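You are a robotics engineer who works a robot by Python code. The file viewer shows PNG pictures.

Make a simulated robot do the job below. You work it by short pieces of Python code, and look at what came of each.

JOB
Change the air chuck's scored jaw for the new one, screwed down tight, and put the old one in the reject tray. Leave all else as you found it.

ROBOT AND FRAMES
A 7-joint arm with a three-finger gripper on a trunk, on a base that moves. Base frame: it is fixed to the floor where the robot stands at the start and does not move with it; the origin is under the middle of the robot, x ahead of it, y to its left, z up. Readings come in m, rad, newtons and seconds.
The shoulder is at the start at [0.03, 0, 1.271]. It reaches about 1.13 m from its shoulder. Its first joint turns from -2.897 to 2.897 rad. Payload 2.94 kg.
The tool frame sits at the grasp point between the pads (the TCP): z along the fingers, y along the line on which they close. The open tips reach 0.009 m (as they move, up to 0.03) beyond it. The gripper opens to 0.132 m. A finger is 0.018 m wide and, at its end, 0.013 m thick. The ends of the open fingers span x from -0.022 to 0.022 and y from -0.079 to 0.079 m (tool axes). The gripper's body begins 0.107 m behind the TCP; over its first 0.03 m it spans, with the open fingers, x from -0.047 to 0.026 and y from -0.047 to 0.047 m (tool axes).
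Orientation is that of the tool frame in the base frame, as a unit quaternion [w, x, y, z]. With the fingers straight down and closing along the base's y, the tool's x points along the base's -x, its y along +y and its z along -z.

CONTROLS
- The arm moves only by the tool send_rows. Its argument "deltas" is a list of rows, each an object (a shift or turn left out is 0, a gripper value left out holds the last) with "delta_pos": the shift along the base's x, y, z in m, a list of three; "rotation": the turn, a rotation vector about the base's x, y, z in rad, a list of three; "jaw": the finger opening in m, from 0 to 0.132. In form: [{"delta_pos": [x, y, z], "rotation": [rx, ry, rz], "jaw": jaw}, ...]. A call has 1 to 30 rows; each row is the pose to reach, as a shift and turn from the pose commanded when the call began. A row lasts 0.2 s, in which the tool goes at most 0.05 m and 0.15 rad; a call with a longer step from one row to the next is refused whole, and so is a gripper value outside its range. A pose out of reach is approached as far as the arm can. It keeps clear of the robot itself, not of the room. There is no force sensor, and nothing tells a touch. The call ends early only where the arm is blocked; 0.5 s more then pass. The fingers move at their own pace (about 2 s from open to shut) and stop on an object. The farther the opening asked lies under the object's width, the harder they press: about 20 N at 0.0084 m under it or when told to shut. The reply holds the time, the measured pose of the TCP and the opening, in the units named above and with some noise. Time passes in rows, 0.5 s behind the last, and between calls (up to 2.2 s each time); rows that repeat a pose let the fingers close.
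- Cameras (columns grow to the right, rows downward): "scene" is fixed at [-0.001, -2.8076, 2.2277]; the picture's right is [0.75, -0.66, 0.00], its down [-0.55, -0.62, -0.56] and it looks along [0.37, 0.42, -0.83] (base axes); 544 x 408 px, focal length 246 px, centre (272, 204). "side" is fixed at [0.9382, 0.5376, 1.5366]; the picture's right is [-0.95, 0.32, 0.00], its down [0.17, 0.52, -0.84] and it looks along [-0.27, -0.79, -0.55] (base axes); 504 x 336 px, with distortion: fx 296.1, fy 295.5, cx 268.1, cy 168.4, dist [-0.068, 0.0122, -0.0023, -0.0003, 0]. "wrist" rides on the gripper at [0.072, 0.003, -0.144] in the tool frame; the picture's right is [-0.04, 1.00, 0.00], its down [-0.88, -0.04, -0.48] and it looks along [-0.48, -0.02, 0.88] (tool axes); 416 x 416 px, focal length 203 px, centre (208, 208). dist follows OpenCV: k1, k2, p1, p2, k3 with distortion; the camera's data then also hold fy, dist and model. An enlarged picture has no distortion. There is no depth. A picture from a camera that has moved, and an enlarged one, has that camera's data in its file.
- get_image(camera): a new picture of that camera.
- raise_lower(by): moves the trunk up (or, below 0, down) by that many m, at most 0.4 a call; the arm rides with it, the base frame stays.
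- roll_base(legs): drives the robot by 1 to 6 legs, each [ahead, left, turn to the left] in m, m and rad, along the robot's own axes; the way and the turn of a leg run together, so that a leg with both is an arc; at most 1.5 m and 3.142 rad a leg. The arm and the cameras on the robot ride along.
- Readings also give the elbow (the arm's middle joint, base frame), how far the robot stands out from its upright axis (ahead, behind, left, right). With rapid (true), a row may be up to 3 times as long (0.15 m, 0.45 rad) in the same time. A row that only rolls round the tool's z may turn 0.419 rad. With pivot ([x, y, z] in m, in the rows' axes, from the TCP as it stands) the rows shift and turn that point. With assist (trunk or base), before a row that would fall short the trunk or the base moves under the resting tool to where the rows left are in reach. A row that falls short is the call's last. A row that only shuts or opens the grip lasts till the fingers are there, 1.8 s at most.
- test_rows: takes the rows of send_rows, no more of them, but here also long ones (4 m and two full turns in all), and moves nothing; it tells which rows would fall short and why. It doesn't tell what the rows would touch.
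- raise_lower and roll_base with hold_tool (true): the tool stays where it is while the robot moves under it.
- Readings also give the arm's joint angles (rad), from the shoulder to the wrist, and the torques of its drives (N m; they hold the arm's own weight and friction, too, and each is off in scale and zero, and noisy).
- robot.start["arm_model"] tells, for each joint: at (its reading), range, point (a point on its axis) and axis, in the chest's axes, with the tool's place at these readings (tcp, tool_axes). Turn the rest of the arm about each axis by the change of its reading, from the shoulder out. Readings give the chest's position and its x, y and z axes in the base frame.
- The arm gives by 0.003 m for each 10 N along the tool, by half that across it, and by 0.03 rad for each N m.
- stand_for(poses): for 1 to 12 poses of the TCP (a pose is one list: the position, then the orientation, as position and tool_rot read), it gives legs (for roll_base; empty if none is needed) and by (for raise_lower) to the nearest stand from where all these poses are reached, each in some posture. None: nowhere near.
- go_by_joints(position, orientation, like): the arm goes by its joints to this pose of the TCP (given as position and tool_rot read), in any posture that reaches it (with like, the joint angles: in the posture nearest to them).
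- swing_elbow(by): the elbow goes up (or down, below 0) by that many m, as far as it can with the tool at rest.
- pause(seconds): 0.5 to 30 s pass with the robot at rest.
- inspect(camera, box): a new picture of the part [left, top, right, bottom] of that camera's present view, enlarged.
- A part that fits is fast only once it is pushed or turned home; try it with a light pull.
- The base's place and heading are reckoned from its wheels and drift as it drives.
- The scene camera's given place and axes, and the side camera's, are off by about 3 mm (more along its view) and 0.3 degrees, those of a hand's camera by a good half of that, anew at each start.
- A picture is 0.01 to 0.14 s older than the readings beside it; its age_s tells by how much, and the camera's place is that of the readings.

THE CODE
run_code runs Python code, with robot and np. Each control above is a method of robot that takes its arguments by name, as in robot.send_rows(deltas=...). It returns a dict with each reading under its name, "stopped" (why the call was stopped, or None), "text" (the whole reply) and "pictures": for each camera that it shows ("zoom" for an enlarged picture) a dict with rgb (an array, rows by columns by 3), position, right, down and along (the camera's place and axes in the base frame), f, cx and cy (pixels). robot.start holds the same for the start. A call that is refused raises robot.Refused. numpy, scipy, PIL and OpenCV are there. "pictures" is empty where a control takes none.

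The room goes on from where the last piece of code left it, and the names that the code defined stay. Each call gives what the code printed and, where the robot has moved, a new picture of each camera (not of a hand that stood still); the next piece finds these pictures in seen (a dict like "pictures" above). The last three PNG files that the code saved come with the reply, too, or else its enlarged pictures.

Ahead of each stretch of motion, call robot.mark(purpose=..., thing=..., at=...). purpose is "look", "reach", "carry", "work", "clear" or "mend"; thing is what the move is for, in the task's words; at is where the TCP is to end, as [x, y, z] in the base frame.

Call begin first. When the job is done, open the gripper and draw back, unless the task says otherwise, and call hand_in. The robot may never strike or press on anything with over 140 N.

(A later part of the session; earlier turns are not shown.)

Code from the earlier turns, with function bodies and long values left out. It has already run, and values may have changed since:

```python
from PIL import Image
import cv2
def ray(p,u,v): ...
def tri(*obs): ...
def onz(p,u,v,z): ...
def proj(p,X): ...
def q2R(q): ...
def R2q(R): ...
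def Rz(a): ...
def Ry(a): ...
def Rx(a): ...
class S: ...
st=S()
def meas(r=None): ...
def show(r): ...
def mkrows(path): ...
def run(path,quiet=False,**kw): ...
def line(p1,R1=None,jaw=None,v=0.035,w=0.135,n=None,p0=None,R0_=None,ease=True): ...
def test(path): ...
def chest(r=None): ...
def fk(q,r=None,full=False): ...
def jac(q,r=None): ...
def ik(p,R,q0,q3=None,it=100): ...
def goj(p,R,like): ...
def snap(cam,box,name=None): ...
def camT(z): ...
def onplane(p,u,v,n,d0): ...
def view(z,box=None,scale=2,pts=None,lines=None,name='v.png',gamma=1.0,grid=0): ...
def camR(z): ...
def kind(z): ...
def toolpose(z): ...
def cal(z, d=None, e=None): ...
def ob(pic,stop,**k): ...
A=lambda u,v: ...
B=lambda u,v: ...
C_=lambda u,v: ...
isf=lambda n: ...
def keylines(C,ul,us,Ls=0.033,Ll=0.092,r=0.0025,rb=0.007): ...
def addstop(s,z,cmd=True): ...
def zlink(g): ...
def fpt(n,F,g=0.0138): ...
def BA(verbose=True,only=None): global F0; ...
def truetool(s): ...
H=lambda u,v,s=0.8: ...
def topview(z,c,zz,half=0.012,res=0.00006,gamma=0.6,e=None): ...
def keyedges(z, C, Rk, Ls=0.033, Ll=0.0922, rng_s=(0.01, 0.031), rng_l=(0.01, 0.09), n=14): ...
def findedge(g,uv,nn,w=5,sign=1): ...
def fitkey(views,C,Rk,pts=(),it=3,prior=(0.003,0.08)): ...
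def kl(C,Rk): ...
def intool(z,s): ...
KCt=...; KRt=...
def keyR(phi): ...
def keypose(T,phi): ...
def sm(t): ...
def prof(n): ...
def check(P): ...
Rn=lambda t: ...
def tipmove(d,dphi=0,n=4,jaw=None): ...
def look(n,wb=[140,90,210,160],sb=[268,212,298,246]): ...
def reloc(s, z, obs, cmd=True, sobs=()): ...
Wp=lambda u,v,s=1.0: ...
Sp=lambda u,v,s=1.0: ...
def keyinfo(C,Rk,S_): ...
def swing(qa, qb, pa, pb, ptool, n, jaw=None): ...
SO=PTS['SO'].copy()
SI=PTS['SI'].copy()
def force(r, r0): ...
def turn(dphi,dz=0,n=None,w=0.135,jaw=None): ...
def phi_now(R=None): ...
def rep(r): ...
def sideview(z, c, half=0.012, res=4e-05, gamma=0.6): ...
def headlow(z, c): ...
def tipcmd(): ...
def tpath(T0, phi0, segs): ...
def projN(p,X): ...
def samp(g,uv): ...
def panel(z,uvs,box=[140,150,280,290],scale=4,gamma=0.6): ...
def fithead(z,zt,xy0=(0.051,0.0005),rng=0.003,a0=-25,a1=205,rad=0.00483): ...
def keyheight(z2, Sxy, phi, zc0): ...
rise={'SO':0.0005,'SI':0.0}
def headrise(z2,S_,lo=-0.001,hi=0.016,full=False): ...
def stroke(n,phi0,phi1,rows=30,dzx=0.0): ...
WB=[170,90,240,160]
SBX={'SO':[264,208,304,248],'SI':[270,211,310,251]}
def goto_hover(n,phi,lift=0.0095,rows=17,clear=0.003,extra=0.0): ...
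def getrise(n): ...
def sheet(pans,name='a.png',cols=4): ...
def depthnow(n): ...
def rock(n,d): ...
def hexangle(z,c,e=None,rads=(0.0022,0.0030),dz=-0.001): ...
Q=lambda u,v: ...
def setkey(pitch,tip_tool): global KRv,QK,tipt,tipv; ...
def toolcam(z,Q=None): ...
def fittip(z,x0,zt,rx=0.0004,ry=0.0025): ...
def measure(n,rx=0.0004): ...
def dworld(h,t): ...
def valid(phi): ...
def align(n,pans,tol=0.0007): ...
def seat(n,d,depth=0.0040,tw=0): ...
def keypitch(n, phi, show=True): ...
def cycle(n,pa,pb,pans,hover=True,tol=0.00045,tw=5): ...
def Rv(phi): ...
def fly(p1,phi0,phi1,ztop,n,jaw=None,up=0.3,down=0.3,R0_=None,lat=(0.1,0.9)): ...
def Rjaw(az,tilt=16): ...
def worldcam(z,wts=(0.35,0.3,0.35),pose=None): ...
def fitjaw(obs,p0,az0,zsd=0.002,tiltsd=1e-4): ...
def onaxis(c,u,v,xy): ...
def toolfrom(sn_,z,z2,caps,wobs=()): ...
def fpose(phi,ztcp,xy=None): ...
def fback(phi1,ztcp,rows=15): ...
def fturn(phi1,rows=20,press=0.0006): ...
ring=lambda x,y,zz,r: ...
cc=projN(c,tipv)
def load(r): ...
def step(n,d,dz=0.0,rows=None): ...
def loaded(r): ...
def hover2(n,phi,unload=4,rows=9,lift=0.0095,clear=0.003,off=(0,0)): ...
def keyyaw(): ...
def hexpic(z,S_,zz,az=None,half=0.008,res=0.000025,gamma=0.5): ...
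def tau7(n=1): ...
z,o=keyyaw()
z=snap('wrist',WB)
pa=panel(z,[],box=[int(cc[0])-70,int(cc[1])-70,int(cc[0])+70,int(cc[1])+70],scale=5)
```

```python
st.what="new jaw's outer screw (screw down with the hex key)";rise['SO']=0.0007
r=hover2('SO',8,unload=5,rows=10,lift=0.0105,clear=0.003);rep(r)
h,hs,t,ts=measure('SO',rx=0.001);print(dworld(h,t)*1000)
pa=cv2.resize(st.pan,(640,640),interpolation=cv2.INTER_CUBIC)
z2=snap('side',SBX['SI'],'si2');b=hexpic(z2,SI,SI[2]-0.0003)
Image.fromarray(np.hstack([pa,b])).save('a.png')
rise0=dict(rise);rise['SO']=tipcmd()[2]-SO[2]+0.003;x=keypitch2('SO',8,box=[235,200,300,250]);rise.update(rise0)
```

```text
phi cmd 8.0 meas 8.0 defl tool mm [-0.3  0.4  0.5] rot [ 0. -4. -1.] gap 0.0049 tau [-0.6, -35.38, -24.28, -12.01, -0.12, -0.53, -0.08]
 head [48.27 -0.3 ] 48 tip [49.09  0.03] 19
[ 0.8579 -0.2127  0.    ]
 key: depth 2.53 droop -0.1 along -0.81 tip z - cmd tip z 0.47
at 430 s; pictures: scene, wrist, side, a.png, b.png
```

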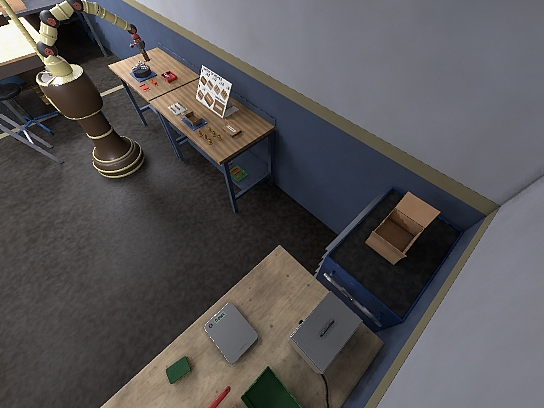

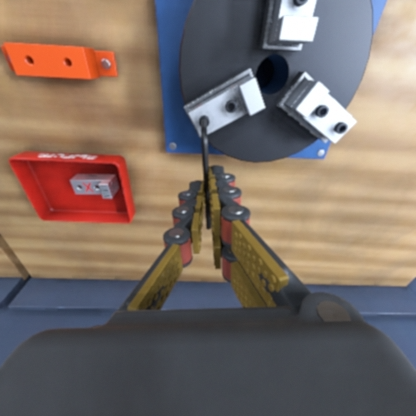

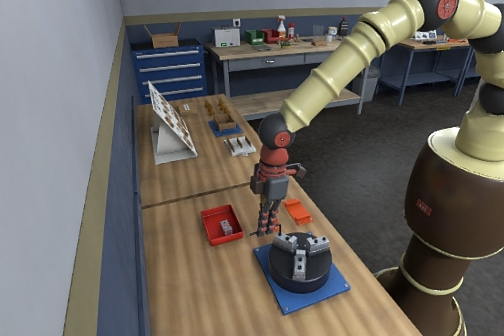

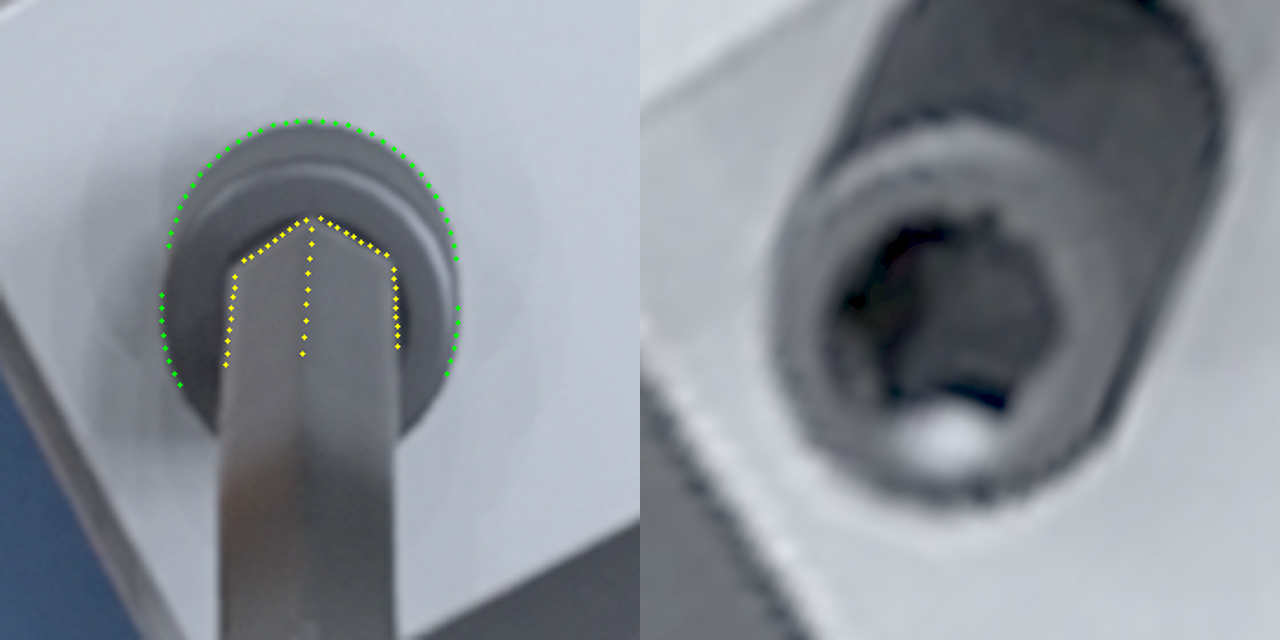

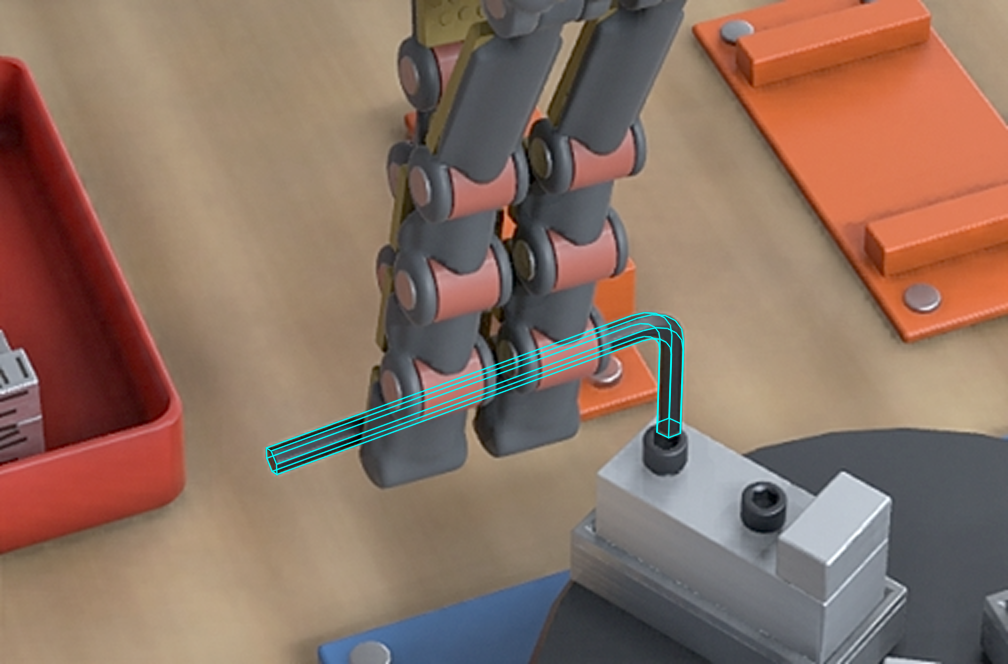

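```python
setkey(6.8,(0.0547,0.0001,0.0452))
robot.mark(purpose='work',thing=st.what,at=list(map(float,st.p+[0,0,-0.007])))
dep=seat('SO',dworld(h,t)*1.6,tw=-4)
x=keypitch2('SO',st.phi,box=[235,200,300,250])
```

```text
tipv [48.9634  0.1    51.3587]
phi cmd 4.0 meas 3.9 defl tool mm [-0.5 -0.5  0. ] rot [-4.  0.  2.] gap 0.0049 tau [0.51, -34.56, -24.02, -11.91, -0.31, -0.29, -0.15]
 depth 7.8 (side -0.4, score 23)
 key: depth 2.34 droop 0.3 along 0.08 tip z - cmd tip z 1.66
at 432 s; pictures: scene, wrist, side, b.png
```

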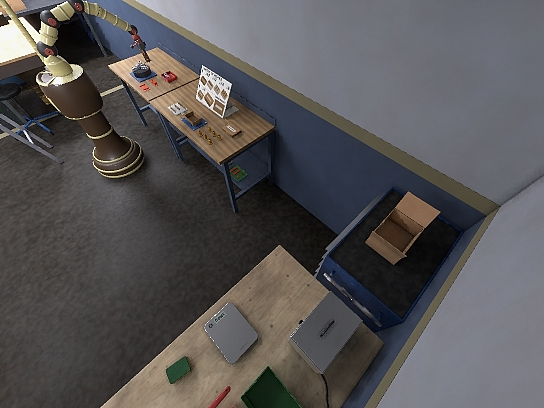

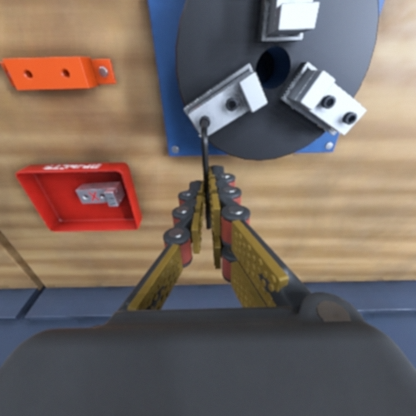

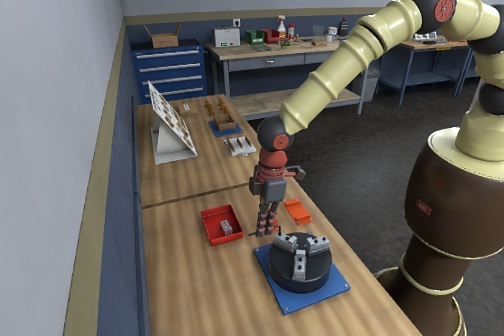

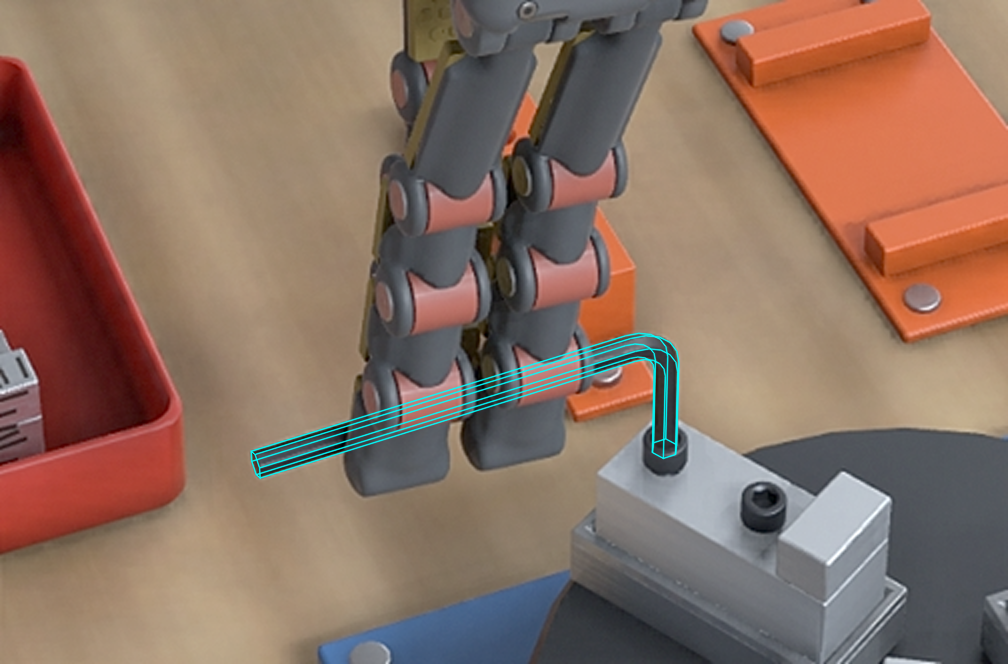

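```python
r=stroke('SO',st.phi,-152,rows=17,dzx=-0.0008)
new=getrise('SO');depthnow('SO');x=keypitch('SO',st.phi)
z=snap('wrist',WB);sheet([sideview(st.z2,SO+[0,0,0.002],half=0.014,res=0.00008),panel(z,[],box=[int(cc[0])-70,int(cc[1])-70,int(cc[0])+70,int(cc[1])+70],scale=2.5)])
```

```text
phi cmd -152.0 meas -152.2 defl tool mm [-1.2  0.6 -0.7] rot [ 1. -1.  3.] gap 0.0049 tau [-1.11, -32.01, -23.5, -11.27, -0.03, -0.09, -0.16]
 rise 0.34 (side 0.0 score 58)
 depth 4.0 (side 0.4, score 38)
 key: depth 3.35 droop 1.7 along -0.02 tip z - cmd tip z 1.88
at 436 s; pictures: scene, wrist, side, b.png, a.png
```

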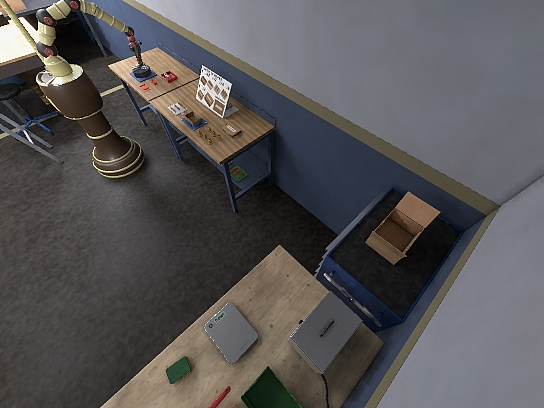

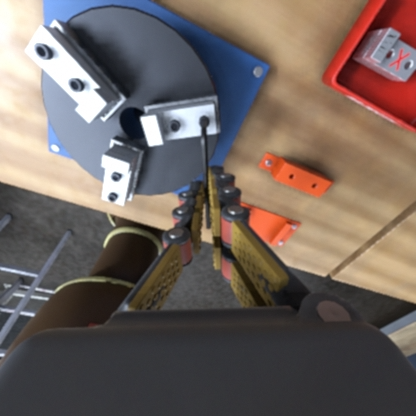

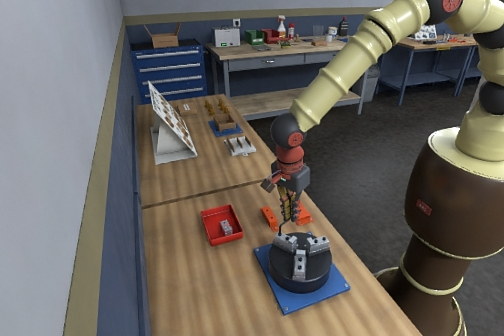

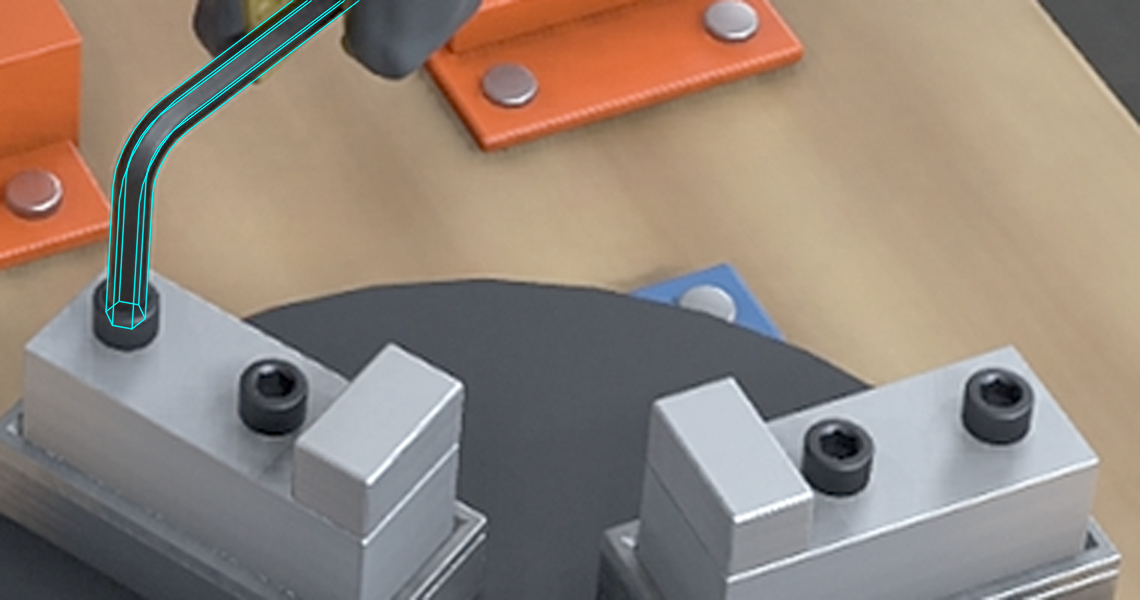

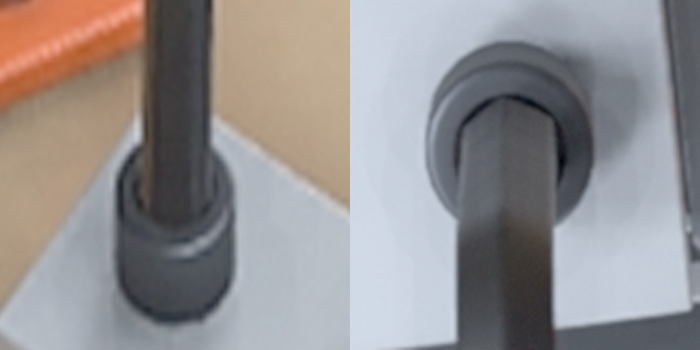

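```python
rise['SO']=0.0003;st.what="new jaw's outer screw (tighten)"
st.off[('SO',152)]=np.array([-0.0003,0.0007])
r=goto_hover('SO',152,clear=0.002);rep(r)
h,hs,t,ts=measure('SO',rx=0.0012);print(dworld(h,t)*1000)
Image.fromarray(cv2.resize(st.pan,(640,640),interpolation=cv2.INTER_CUBIC)).save('a.png')
rise0=dict(rise);rise['SO']=tipcmd()[2]-SO[2]+0.003;x=keypitch2('SO',152,box=[260,200,325,250]);rise.update(rise0)
```

```text
phi cmd 152.0 meas 152.0 defl tool mm [ 1.5  0.2 -0.1] rot [ 1. -1.  1.] gap 0.0049 tau [-0.28, -32.51, -23.82, -11.6, -0.14, 0.21, -0.08]
 head [48.5  0.3] 39 tip [49.76  0.07] 18
[-1.2205  0.3885  0.    ]
 key: depth 1.25 droop 1.4 along -1.57 tip z - cmd tip z 1.75
at 440 s; pictures: scene, wrist, side, a.png, b.png
```

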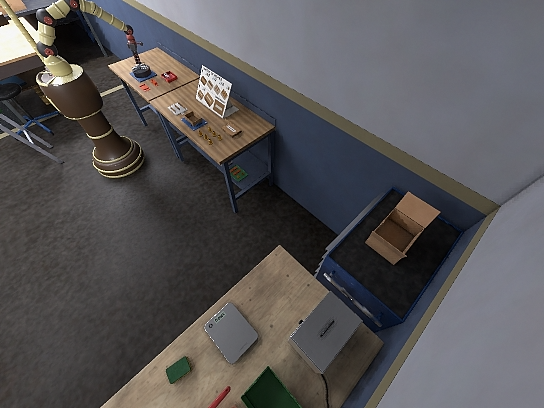

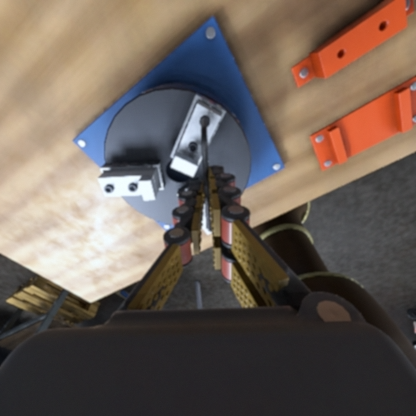

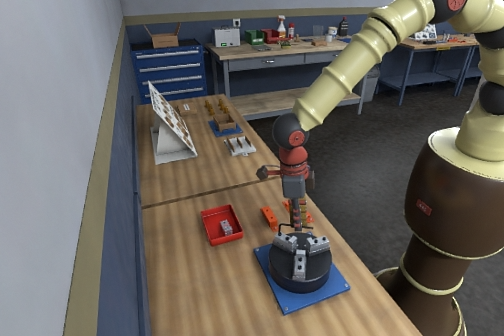

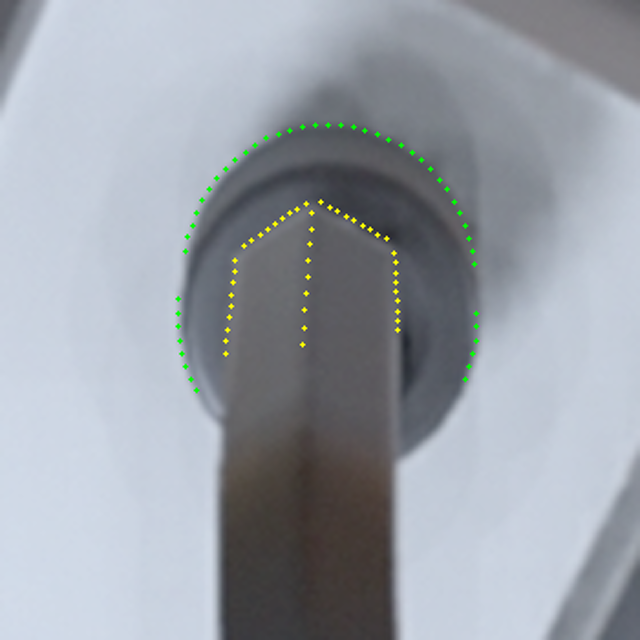

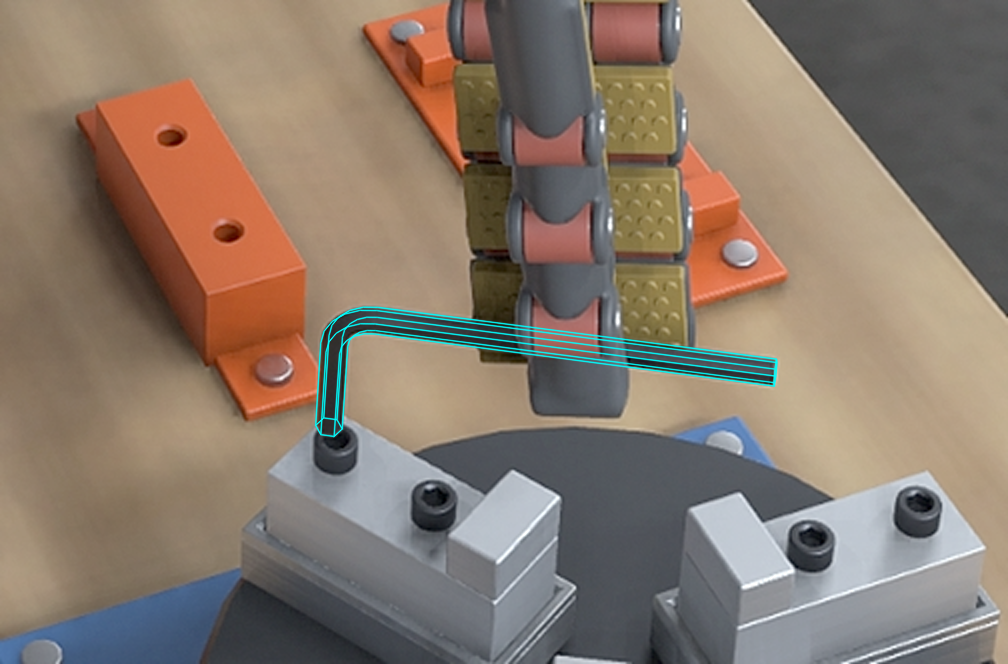

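```python
d=dworld(h,t)
setkey(8.2,(0.0552,0.0001,0.0436))
print('clear',tipcmd()[2]-SO[2]-rise['SO'])
robot.mark(purpose='work',thing=st.what,at=list(map(float,st.p+d+[0,0,-0.007])))
run(tpath(tipcmd(),st.phi,[(d*0.9+[0,0,-0.001],0,2,0)]),quiet=True)
pans=[];d=align('SO',pans);print(d)
if d is not None:
    dep=seat('SO',d,depth=0.0036,tw=-4)
    x=keypitch2('SO',st.phi,box=[260,200,325,250])
sheet(pans)
```

```text
tipv [48.417   0.1    51.0274]
clear 0.0035295428288172007
 head [48.08 -0.54] 35 tip [48.79  0.07] 17
 head [49.44  0.34] 39 tip [48.56 -0.  ] 15
 head [49.04  0.62] 39 tip [48.59 -0.03] 15
 head [48.24 -0.7 ] 38 tip [48.82 -0.  ] 18
None
at 444 s; pictures: scene, wrist, side, a.png
```

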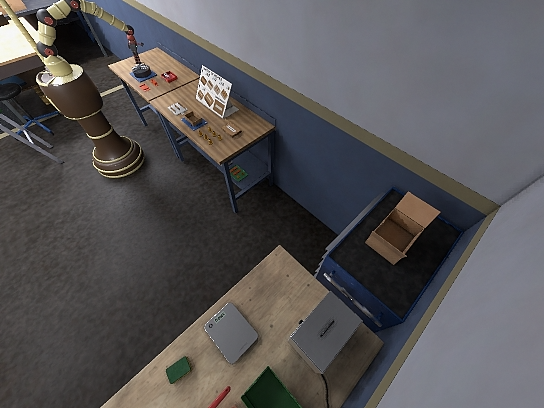

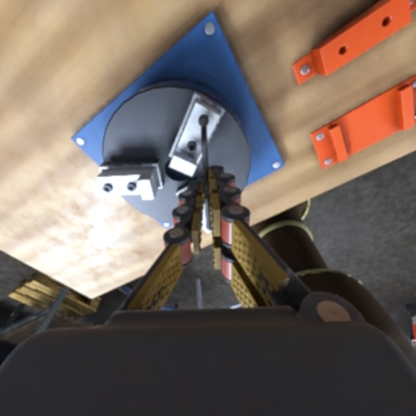

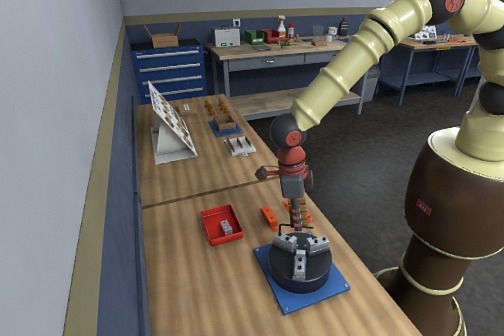

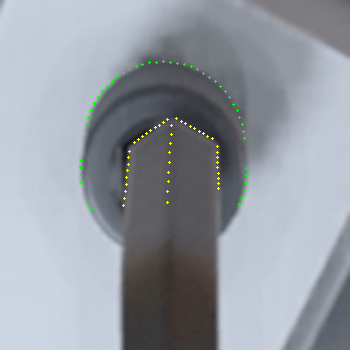

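```python
h,hs,t,ts=measure('SO');d=dworld(h,t)
dep=seat('SO',d,depth=0.0036,tw=-4)
x=keypitch2('SO',st.phi,box=[260,200,325,250])
```

```text
head [48.24 -0.7 ] 37 tip [48.76 -0.  ] 18
phi cmd 148.0 meas 148.1 defl tool mm [ 0.1  1.3 -1.2] rot [ 0. -1. -2.] gap 0.0049 tau [-0.21, -33.32, -22.97, -11.0, 0.06, 0.15, -0.08]
 depth 3.2 (side 0.1, score 40)
 key: depth 2.96 droop -0.5 along 0.08 tip z - cmd tip z 0.64
at 445 s; pictures: scene, wrist, side, b.png
```

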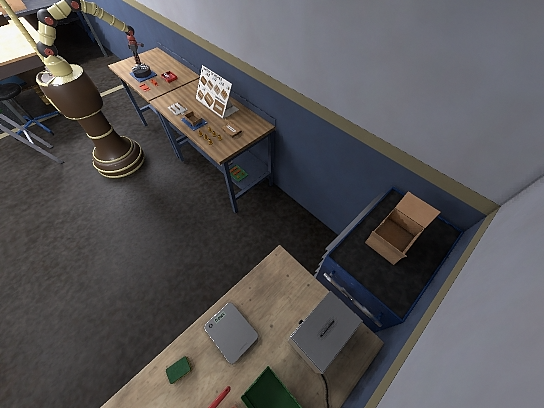

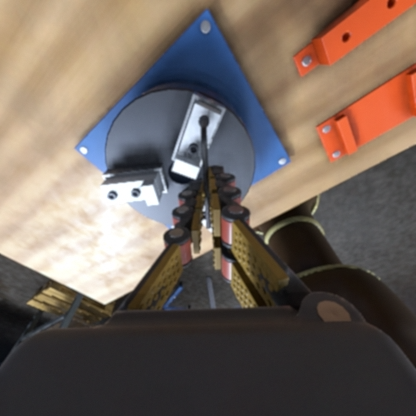

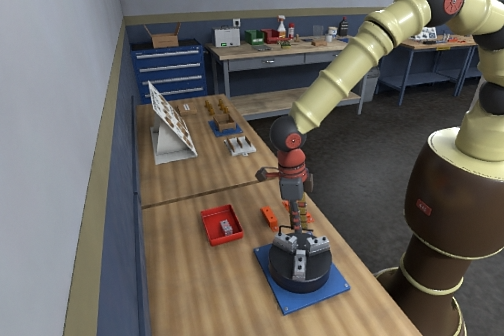

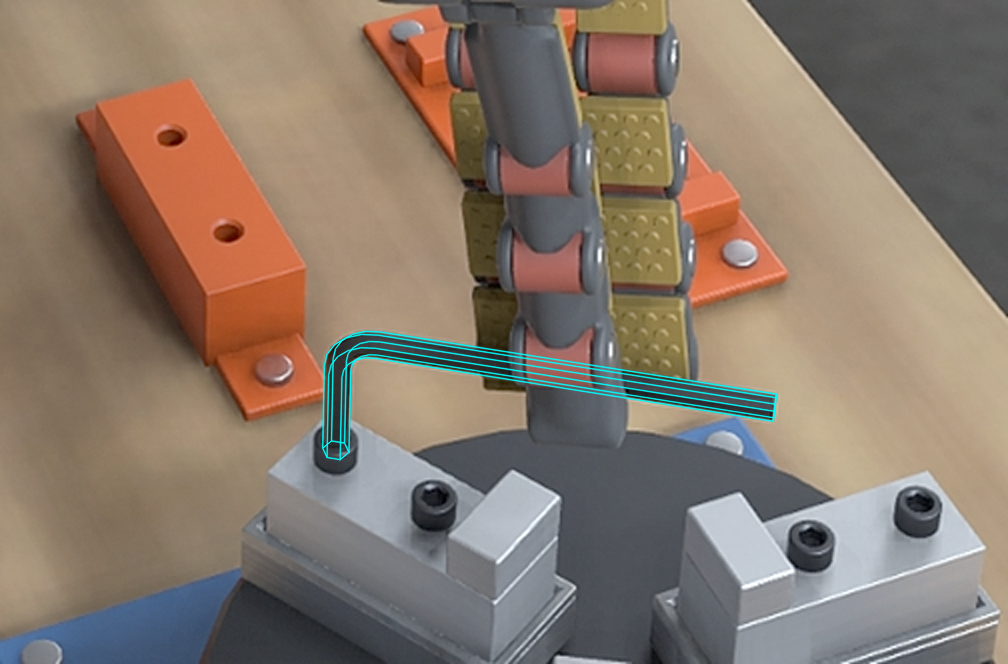

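```python
r=stroke('SO',st.phi,-30,rows=22,dzx=0.0002)
getrise('SO');z,o=keyyaw();view(z,scale=2,name='a.png',gamma=0.65,grid=50);
```

```text
phi cmd -30.0 meas -30.1 defl tool mm [-1.6 -0.8  0.8] rot [-1.  0.  2.] gap 0.0049 tau [-1.44, -32.24, -22.49, -10.49, -0.01, 0.09, -0.11]
 rise -0.18 (side 0.1 score 59)
at 450 s; pictures: scene, wrist, side, a.png
```

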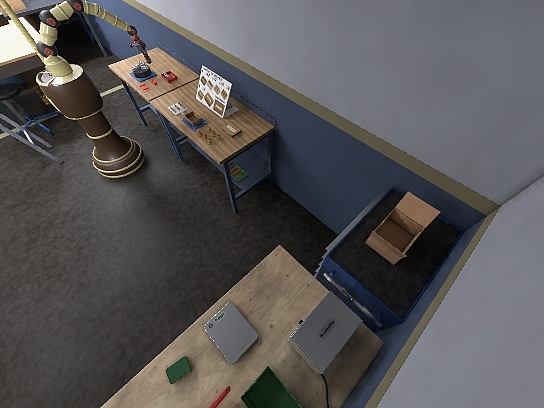

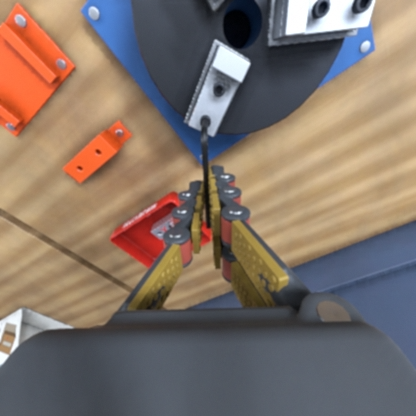

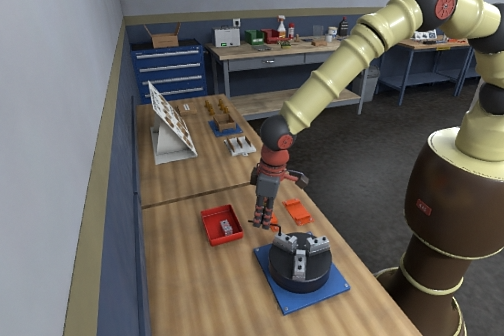

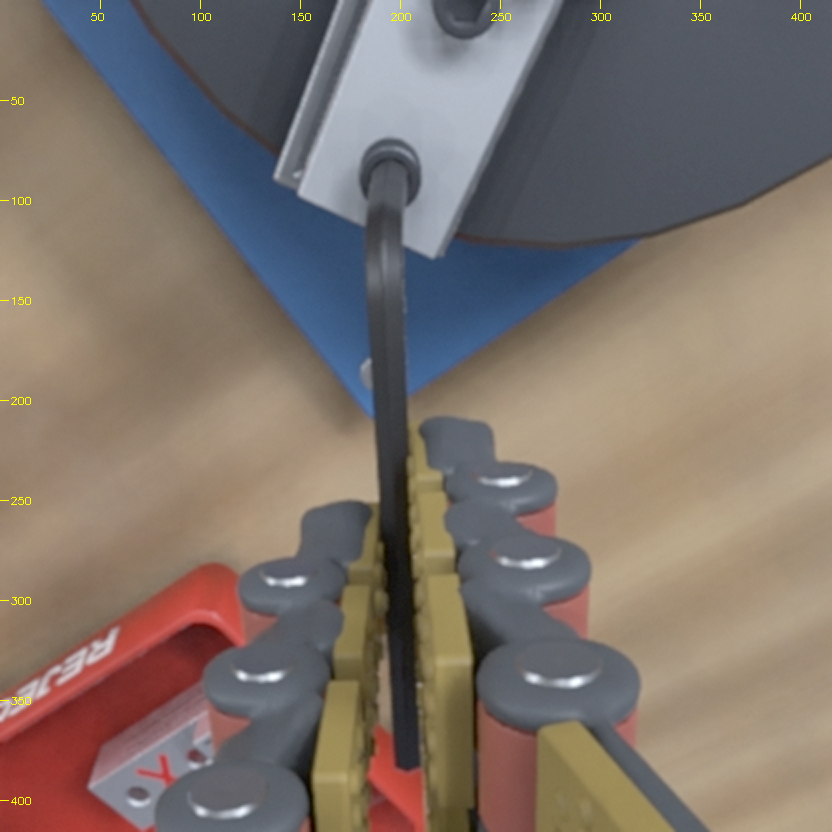

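```python
rise['SO']=-0.0002
r=stroke('SO',st.phi,-105,rows=12,dzx=0.0002)
getrise('SO');z,o=keyyaw();view(z,scale=2,name='a.png',gamma=0.65,grid=50);
```

```text
phi cmd -105.0 meas -105.0 defl tool mm [ 0.1 -0.5 -0.7] rot [-2. -2.  0.] gap 0.0049 tau [-0.99, -32.75, -23.07, -10.95, -0.18, 0.73, 0.03]
 rise -0.20 (side 0.1 score 59)
at 453 s; pictures: scene, wrist, side, a.png
```

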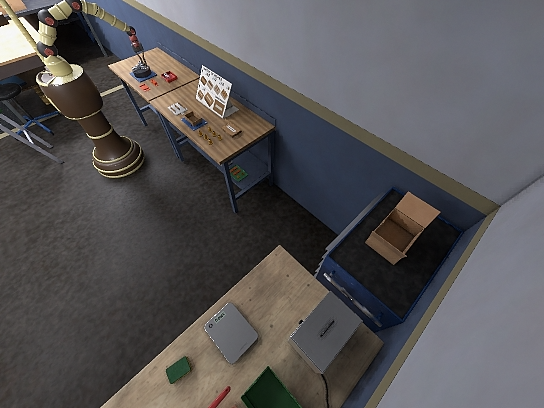

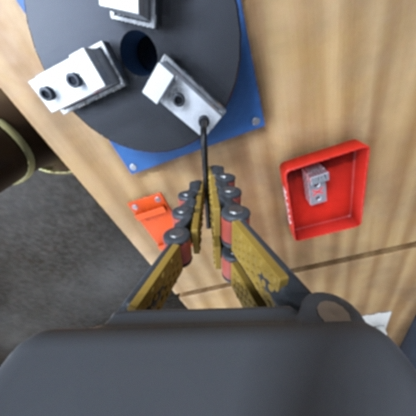

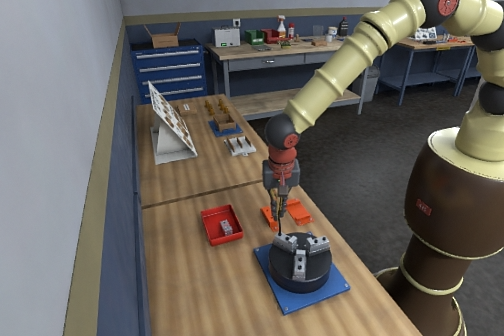

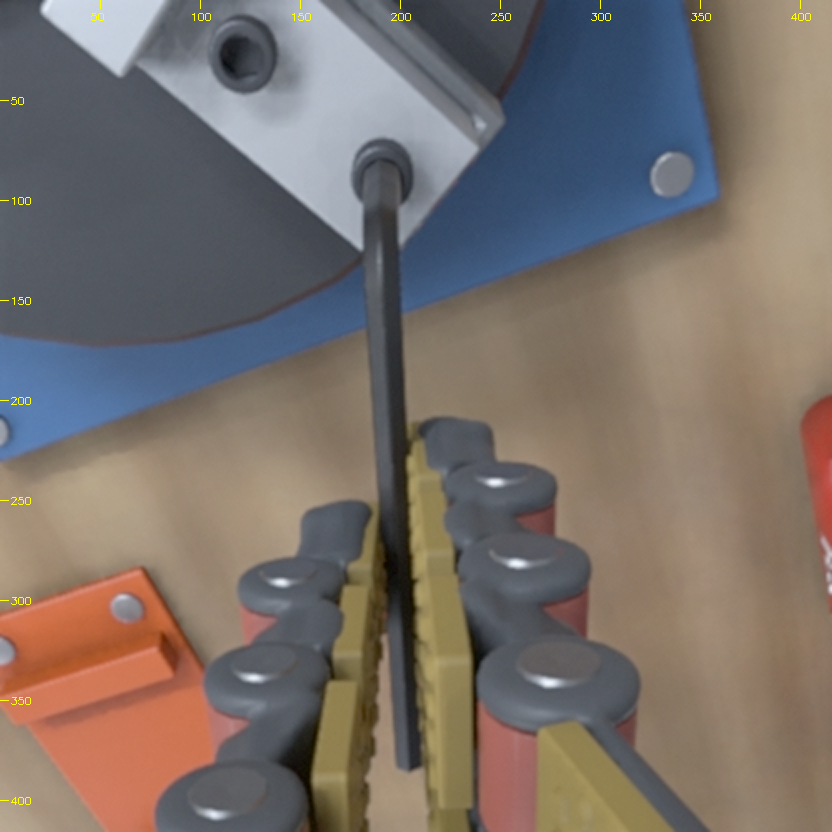

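```python
setkey(8.0,(0.0553,0.0001,0.0436))
r=hover2('SO',19,unload=4,rows=9,off=(0.0004,0),clear=0.0025);rep(r)
h,hs,t,ts=measure('SO',rx=0.001);d=dworld(h,t);print(d*1000)
Image.fromarray(cv2.resize(st.pan,(640,640),interpolation=cv2.INTER_CUBIC)).save('a.png')
if np.linalg.norm(d)<0.0011 and hs>15 and ts>12:
    dep=seat('SO',d*1.3,depth=0.0037,tw=0)
    x=keypitch2('SO',st.phi,box=[235,200,300,250])
```

```text
tipv [48.6939  0.1    50.872 ]
phi cmd 19.0 meas 19.2 defl tool mm [-0.7  0.3  0.2] rot [ 2.  4. -3.] gap 0.0049 tau [-1.15, -34.76, -23.89, -11.98, -0.04, -0.45, -0.05]
 head [49.19  0.78] 48 tip [49.02  0.2 ] 19
[-0.3496  0.4931  0.    ]
phi cmd 19.0 meas 19.2 defl tool mm [-0.7  0.5  0.4] rot [ 7.  1. -3.] gap 0.0049 tau [-0.55, -33.39, -22.27, -10.51, -0.09, 0.03, -0.02]
 depth 2.0 (side -0.0, score 8)
 key: depth 1.82 droop 0.5 along -0.15 tip z - cmd tip z 1.88
at 457 s; pictures: scene, wrist, side, a.png, b.png
```

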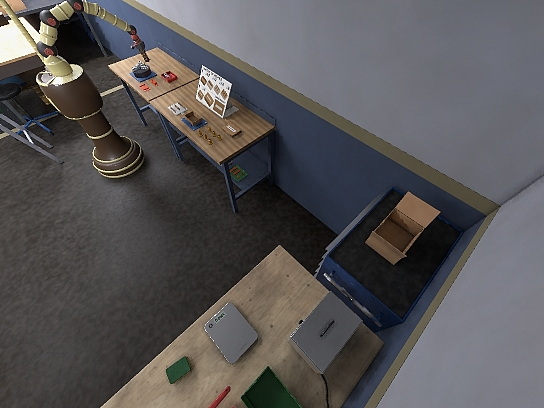

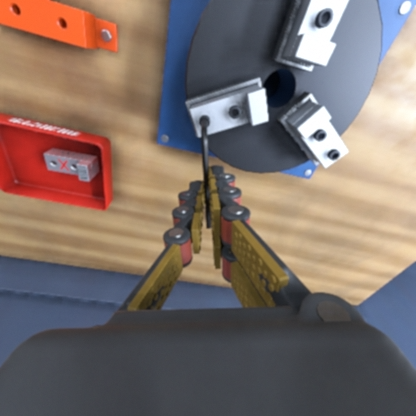

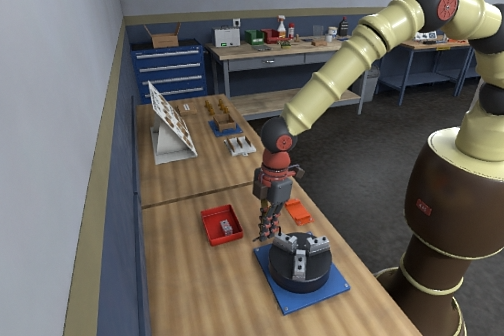

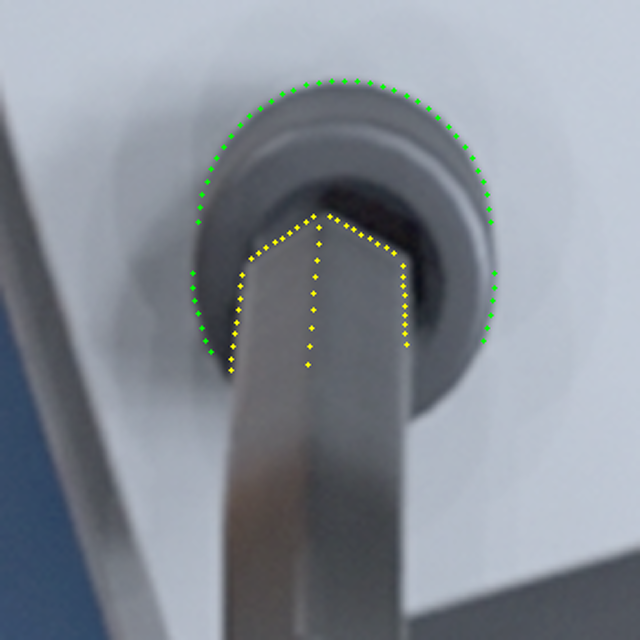

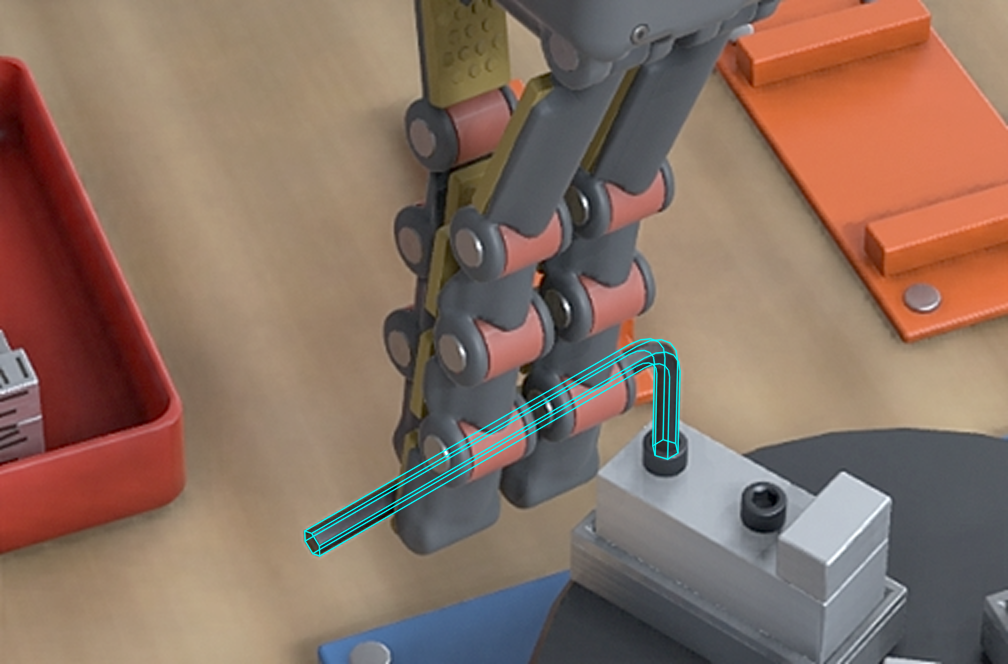

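```python
r=stroke('SO',st.phi,-45,rows=11,dzx=0.00017)
depthnow('SO');z,o=keyyaw();view(z,scale=2,name='a.png',gamma=0.65,grid=50);
```

```text
phi cmd -45.0 meas -44.6 defl tool mm [-0.9  1.3  1.2] rot [-0. -1. -6.] gap 0.0049 tau [3.47, -33.49, -22.42, -10.33, -0.78, 0.6, 0.15]
 depth 3.5 (side 0.1, score 40)
at 460 s; pictures: scene, wrist, side, a.png
```

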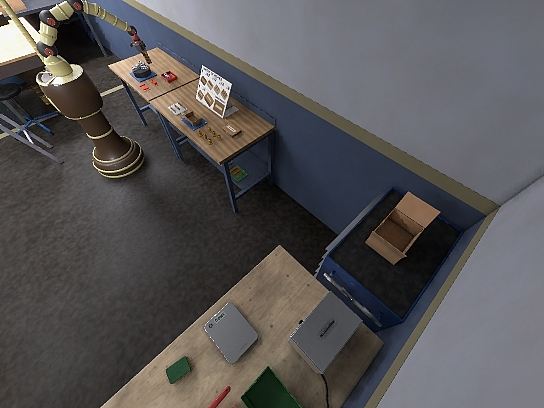

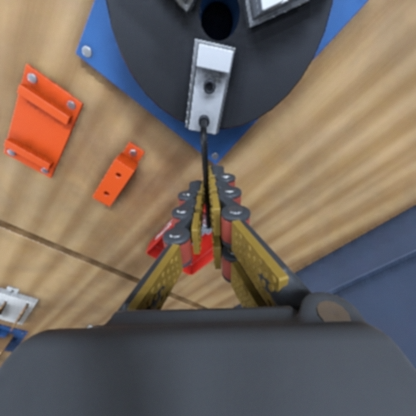

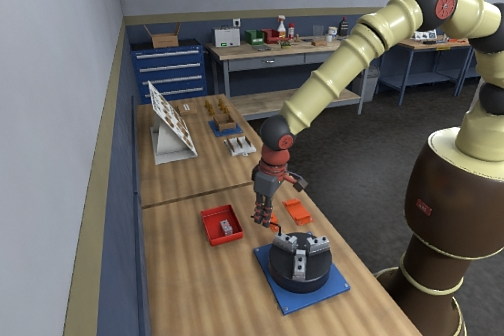

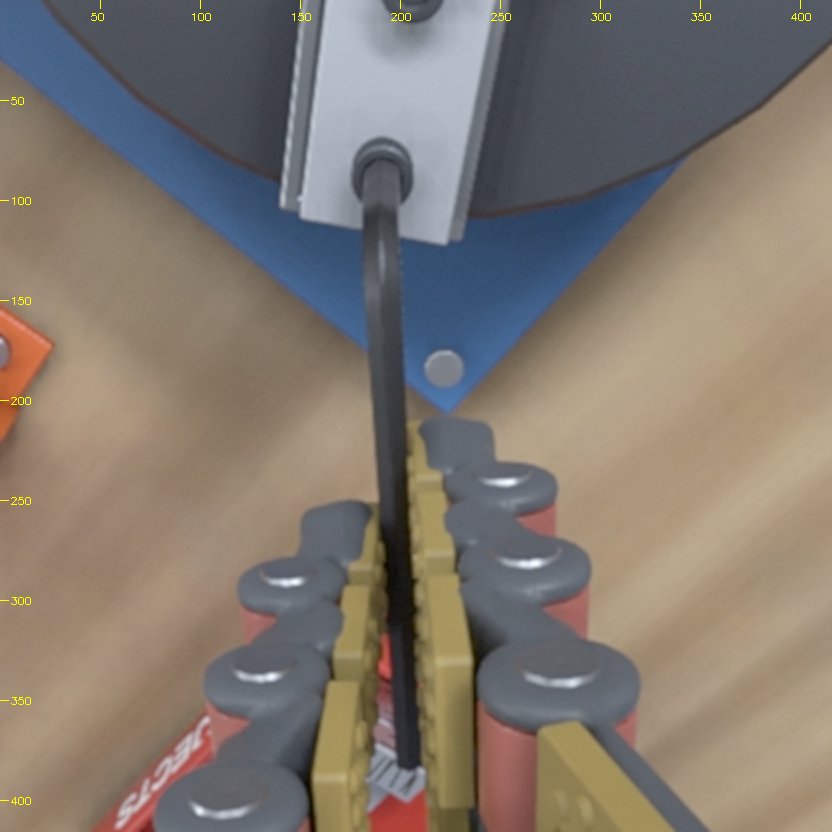

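```python
robot.mark(purpose='work',thing=st.what,at=list(map(float,tpath(tipcmd(),st.phi,[([0,0,0],-60,1,0)])[-1][0])))
for d in(-35,-14,-14):
    r=step('SO',d,0)
    dd,a,g,t7=load(r)
    if r['stopped'] or abs(dd[1])>3.2 or g>0.0062 or t7>0.42 or a[2]<-18:break
getrise('SO');z,o=keyyaw()
view(z,scale=2,name='a.png',gamma=0.65,grid=50);
```

```text
phi cmd -80.0 meas -79.1 defl tool mm [-0.3  2.8  0. ] rot [ -6.  -0. -15.] gap 0.005 tau [-0.09, -31.46, -21.7, -9.79, -0.05, 0.97, 0.35]
phi cmd -94.0 meas -93.4 defl tool mm [-0.9  1.9 -1.3] rot [ -6.  -2. -10.] gap 0.005 tau [0.04, -31.47, -20.95, -8.96, 0.1, 1.37, 0.33]
phi cmd -108.0 meas -107.0 defl tool mm [-0.8  2.  -0.8] rot [ -9.   0. -18.] gap 0.005 tau [0.01, -31.6, -20.96, -8.83, 0.47, 1.29, 0.25]
 rise -0.12 (side 0.0 score 59)
at 463 s; pictures: scene, wrist, side, a.png
```

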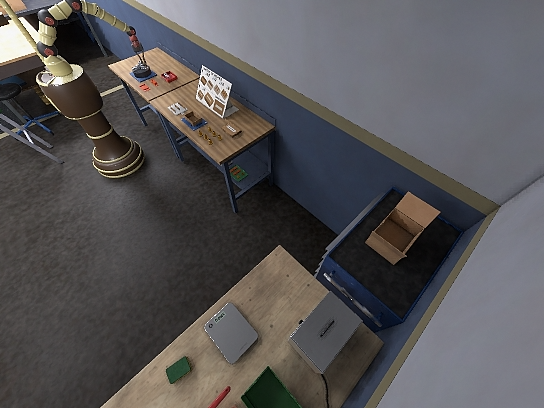

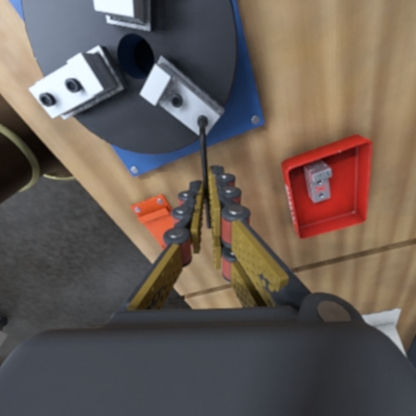

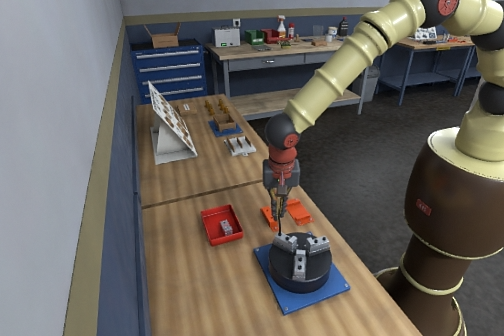

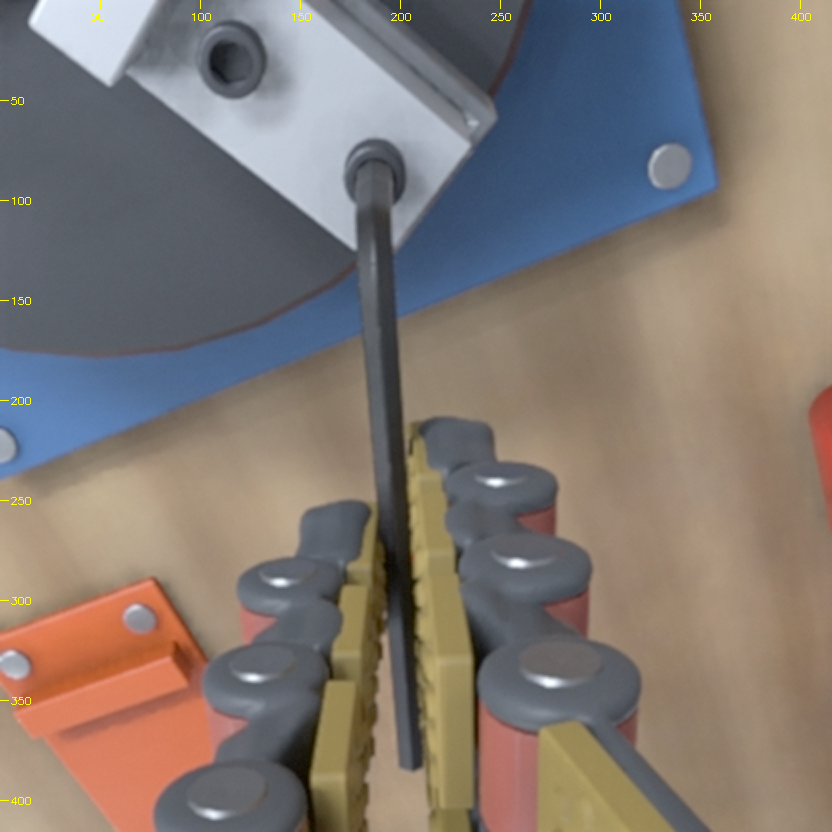

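```python
for i,(p,R,r) in enumerate(st.log[:12]):
    print(i,r['time_s'],p.round(4),R.as_matrix().round(3).T.tolist(),r['finger_gap'],r['joint angles'],r['chest position'])
print(st.last['joint angles'],st.last['chest position']);print(KCt,KRt.as_matrix())
```

```text
0 5.1 [ 0.5261 -0.1974  0.9   ] [[0.063, -0.998, -0.0], [-0.864, -0.054, -0.5], [0.499, 0.031, -0.866]] 0.0138 [0.518, 0.471, 0.66, 1.89, -0.724, -0.428, -1.41] [0.0066, -0.0014, 1.2835]
1 6.9 [ 0.548  -0.188   0.8546] [[0.051, -0.999, -0.0], [-0.865, -0.044, -0.5], [0.499, 0.025, -0.866]] 0.0107 [0.471, 0.567, 0.709, 1.77, -0.621, -0.445, -1.463] [0.0061, -0.0013, 1.2836]
2 8.5 [ 0.5486 -0.188   0.855 ] [[0.051, -0.999, -0.0], [-0.865, -0.044, -0.5], [0.499, 0.025, -0.866]] 0.0051 [0.469, 0.569, 0.707, 1.768, -0.625, -0.442, -1.457] [0.0069, -0.0013, 1.2835]
3 10.0 [ 0.5486 -0.188   0.905 ] [[0.051, -0.999, -0.0], [-0.865, -0.044, -0.5], [0.499, 0.025, -0.866]] 0.0051 [0.471, 0.476, 0.651, 1.859, -0.709, -0.396, -1.368] [0.0068, -0.0012, 1.2835]
4 17.1 [ 0.6767 -0.0636  0.9768] [[0.35, 0.937, -0.005], [0.459, -0.167, 0.873], [0.817, -0.308, -0.488]] 0.0051 [-0.045, 0.51, 0.738, 1.778, 0.435, -0.962, 1.51] [0.0068, 0.0014, 1.2875]
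5 18.6 [ 0.6745 -0.0617  0.9673] [[0.399, 0.917, -0.005], [0.449, -0.191, 0.873], [0.799, -0.35, -0.488]] 0.0051 [-0.073, 0.532, 0.738, 1.761, 0.517, -0.97, 1.506] [0.0068, 0.0017, 1.2876]
6 19.8 [ 0.6745 -0.0617  0.9628] [[0.399, 0.917, -0.005], [0.449, -0.191, 0.873], [0.799, -0.35, -0.488]] 0.0051 [-0.073, 0.541, 0.744, 1.754, 0.511, -0.976, 1.513] [0.0066, 0.0017, 1.2876]
7 21.0 [ 0.6745 -0.0617  0.9628] [[0.399, 0.917, -0.005], [0.449, -0.191, 0.873], [0.799, -0.35, -0.488]] 0.0129 [-0.073, 0.541, 0.742, 1.754, 0.513, -0.974, 1.51] [0.0068, 0.0016, 1.2875]
8 22.0 [ 0.6793 -0.0638  0.9599] [[0.399, 0.917, -0.005], [0.449, -0.191, 0.873], [0.799, -0.35, -0.488]] 0.021 [-0.066, 0.552, 0.738, 1.74, 0.508, -0.969, 1.506] [0.0069, 0.0015, 1.2875]
9 29.3 [ 0.6947 -0.0732  0.9631] [[0.339, 0.929, 0.146], [0.939, -0.343, 0.0], [0.05, 0.138, -0.989]] 0.0156 [0.171, 0.627, 0.452, 1.335, 0.225, 0.709, 1.585] [0.0073, -0.0001, 1.2618]
10 30.4 [ 0.6929 -0.0726  0.9631] [[0.339, 0.929, 0.146], [0.939, -0.343, 0.0], [0.05, 0.138, -0.989]] 0.0047 [0.169, 0.623, 0.454, 1.34, 0.225, 0.709, 1.583] [0.0072, -0.0001, 1.2618]
11 31.9 [ 0.6953 -0.0664  0.9706] [[0.342, 0.94, 0.0], [0.94, -0.342, -0.0], [-0.0, 0.0, -1.0]] 0.0047 [0.099, 0.632, 0.429, 1.325, -0.005, 0.747, 1.824] [0.0073, 0.0, 1.2618]
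[0.047, 0.614, 0.536, 1.208, -0.188, 0.813, 1.953] [0.0096, 0.0002, 1.2686]
[0.0529 0.0003 0.0211] [[-1.      0.0049 -0.0086]
 [-0.0085 -0.8728  0.488 ]
 [-0.0051  0.488   0.8728]]
at 463 s; pictures: none, as the robot has not moved
```

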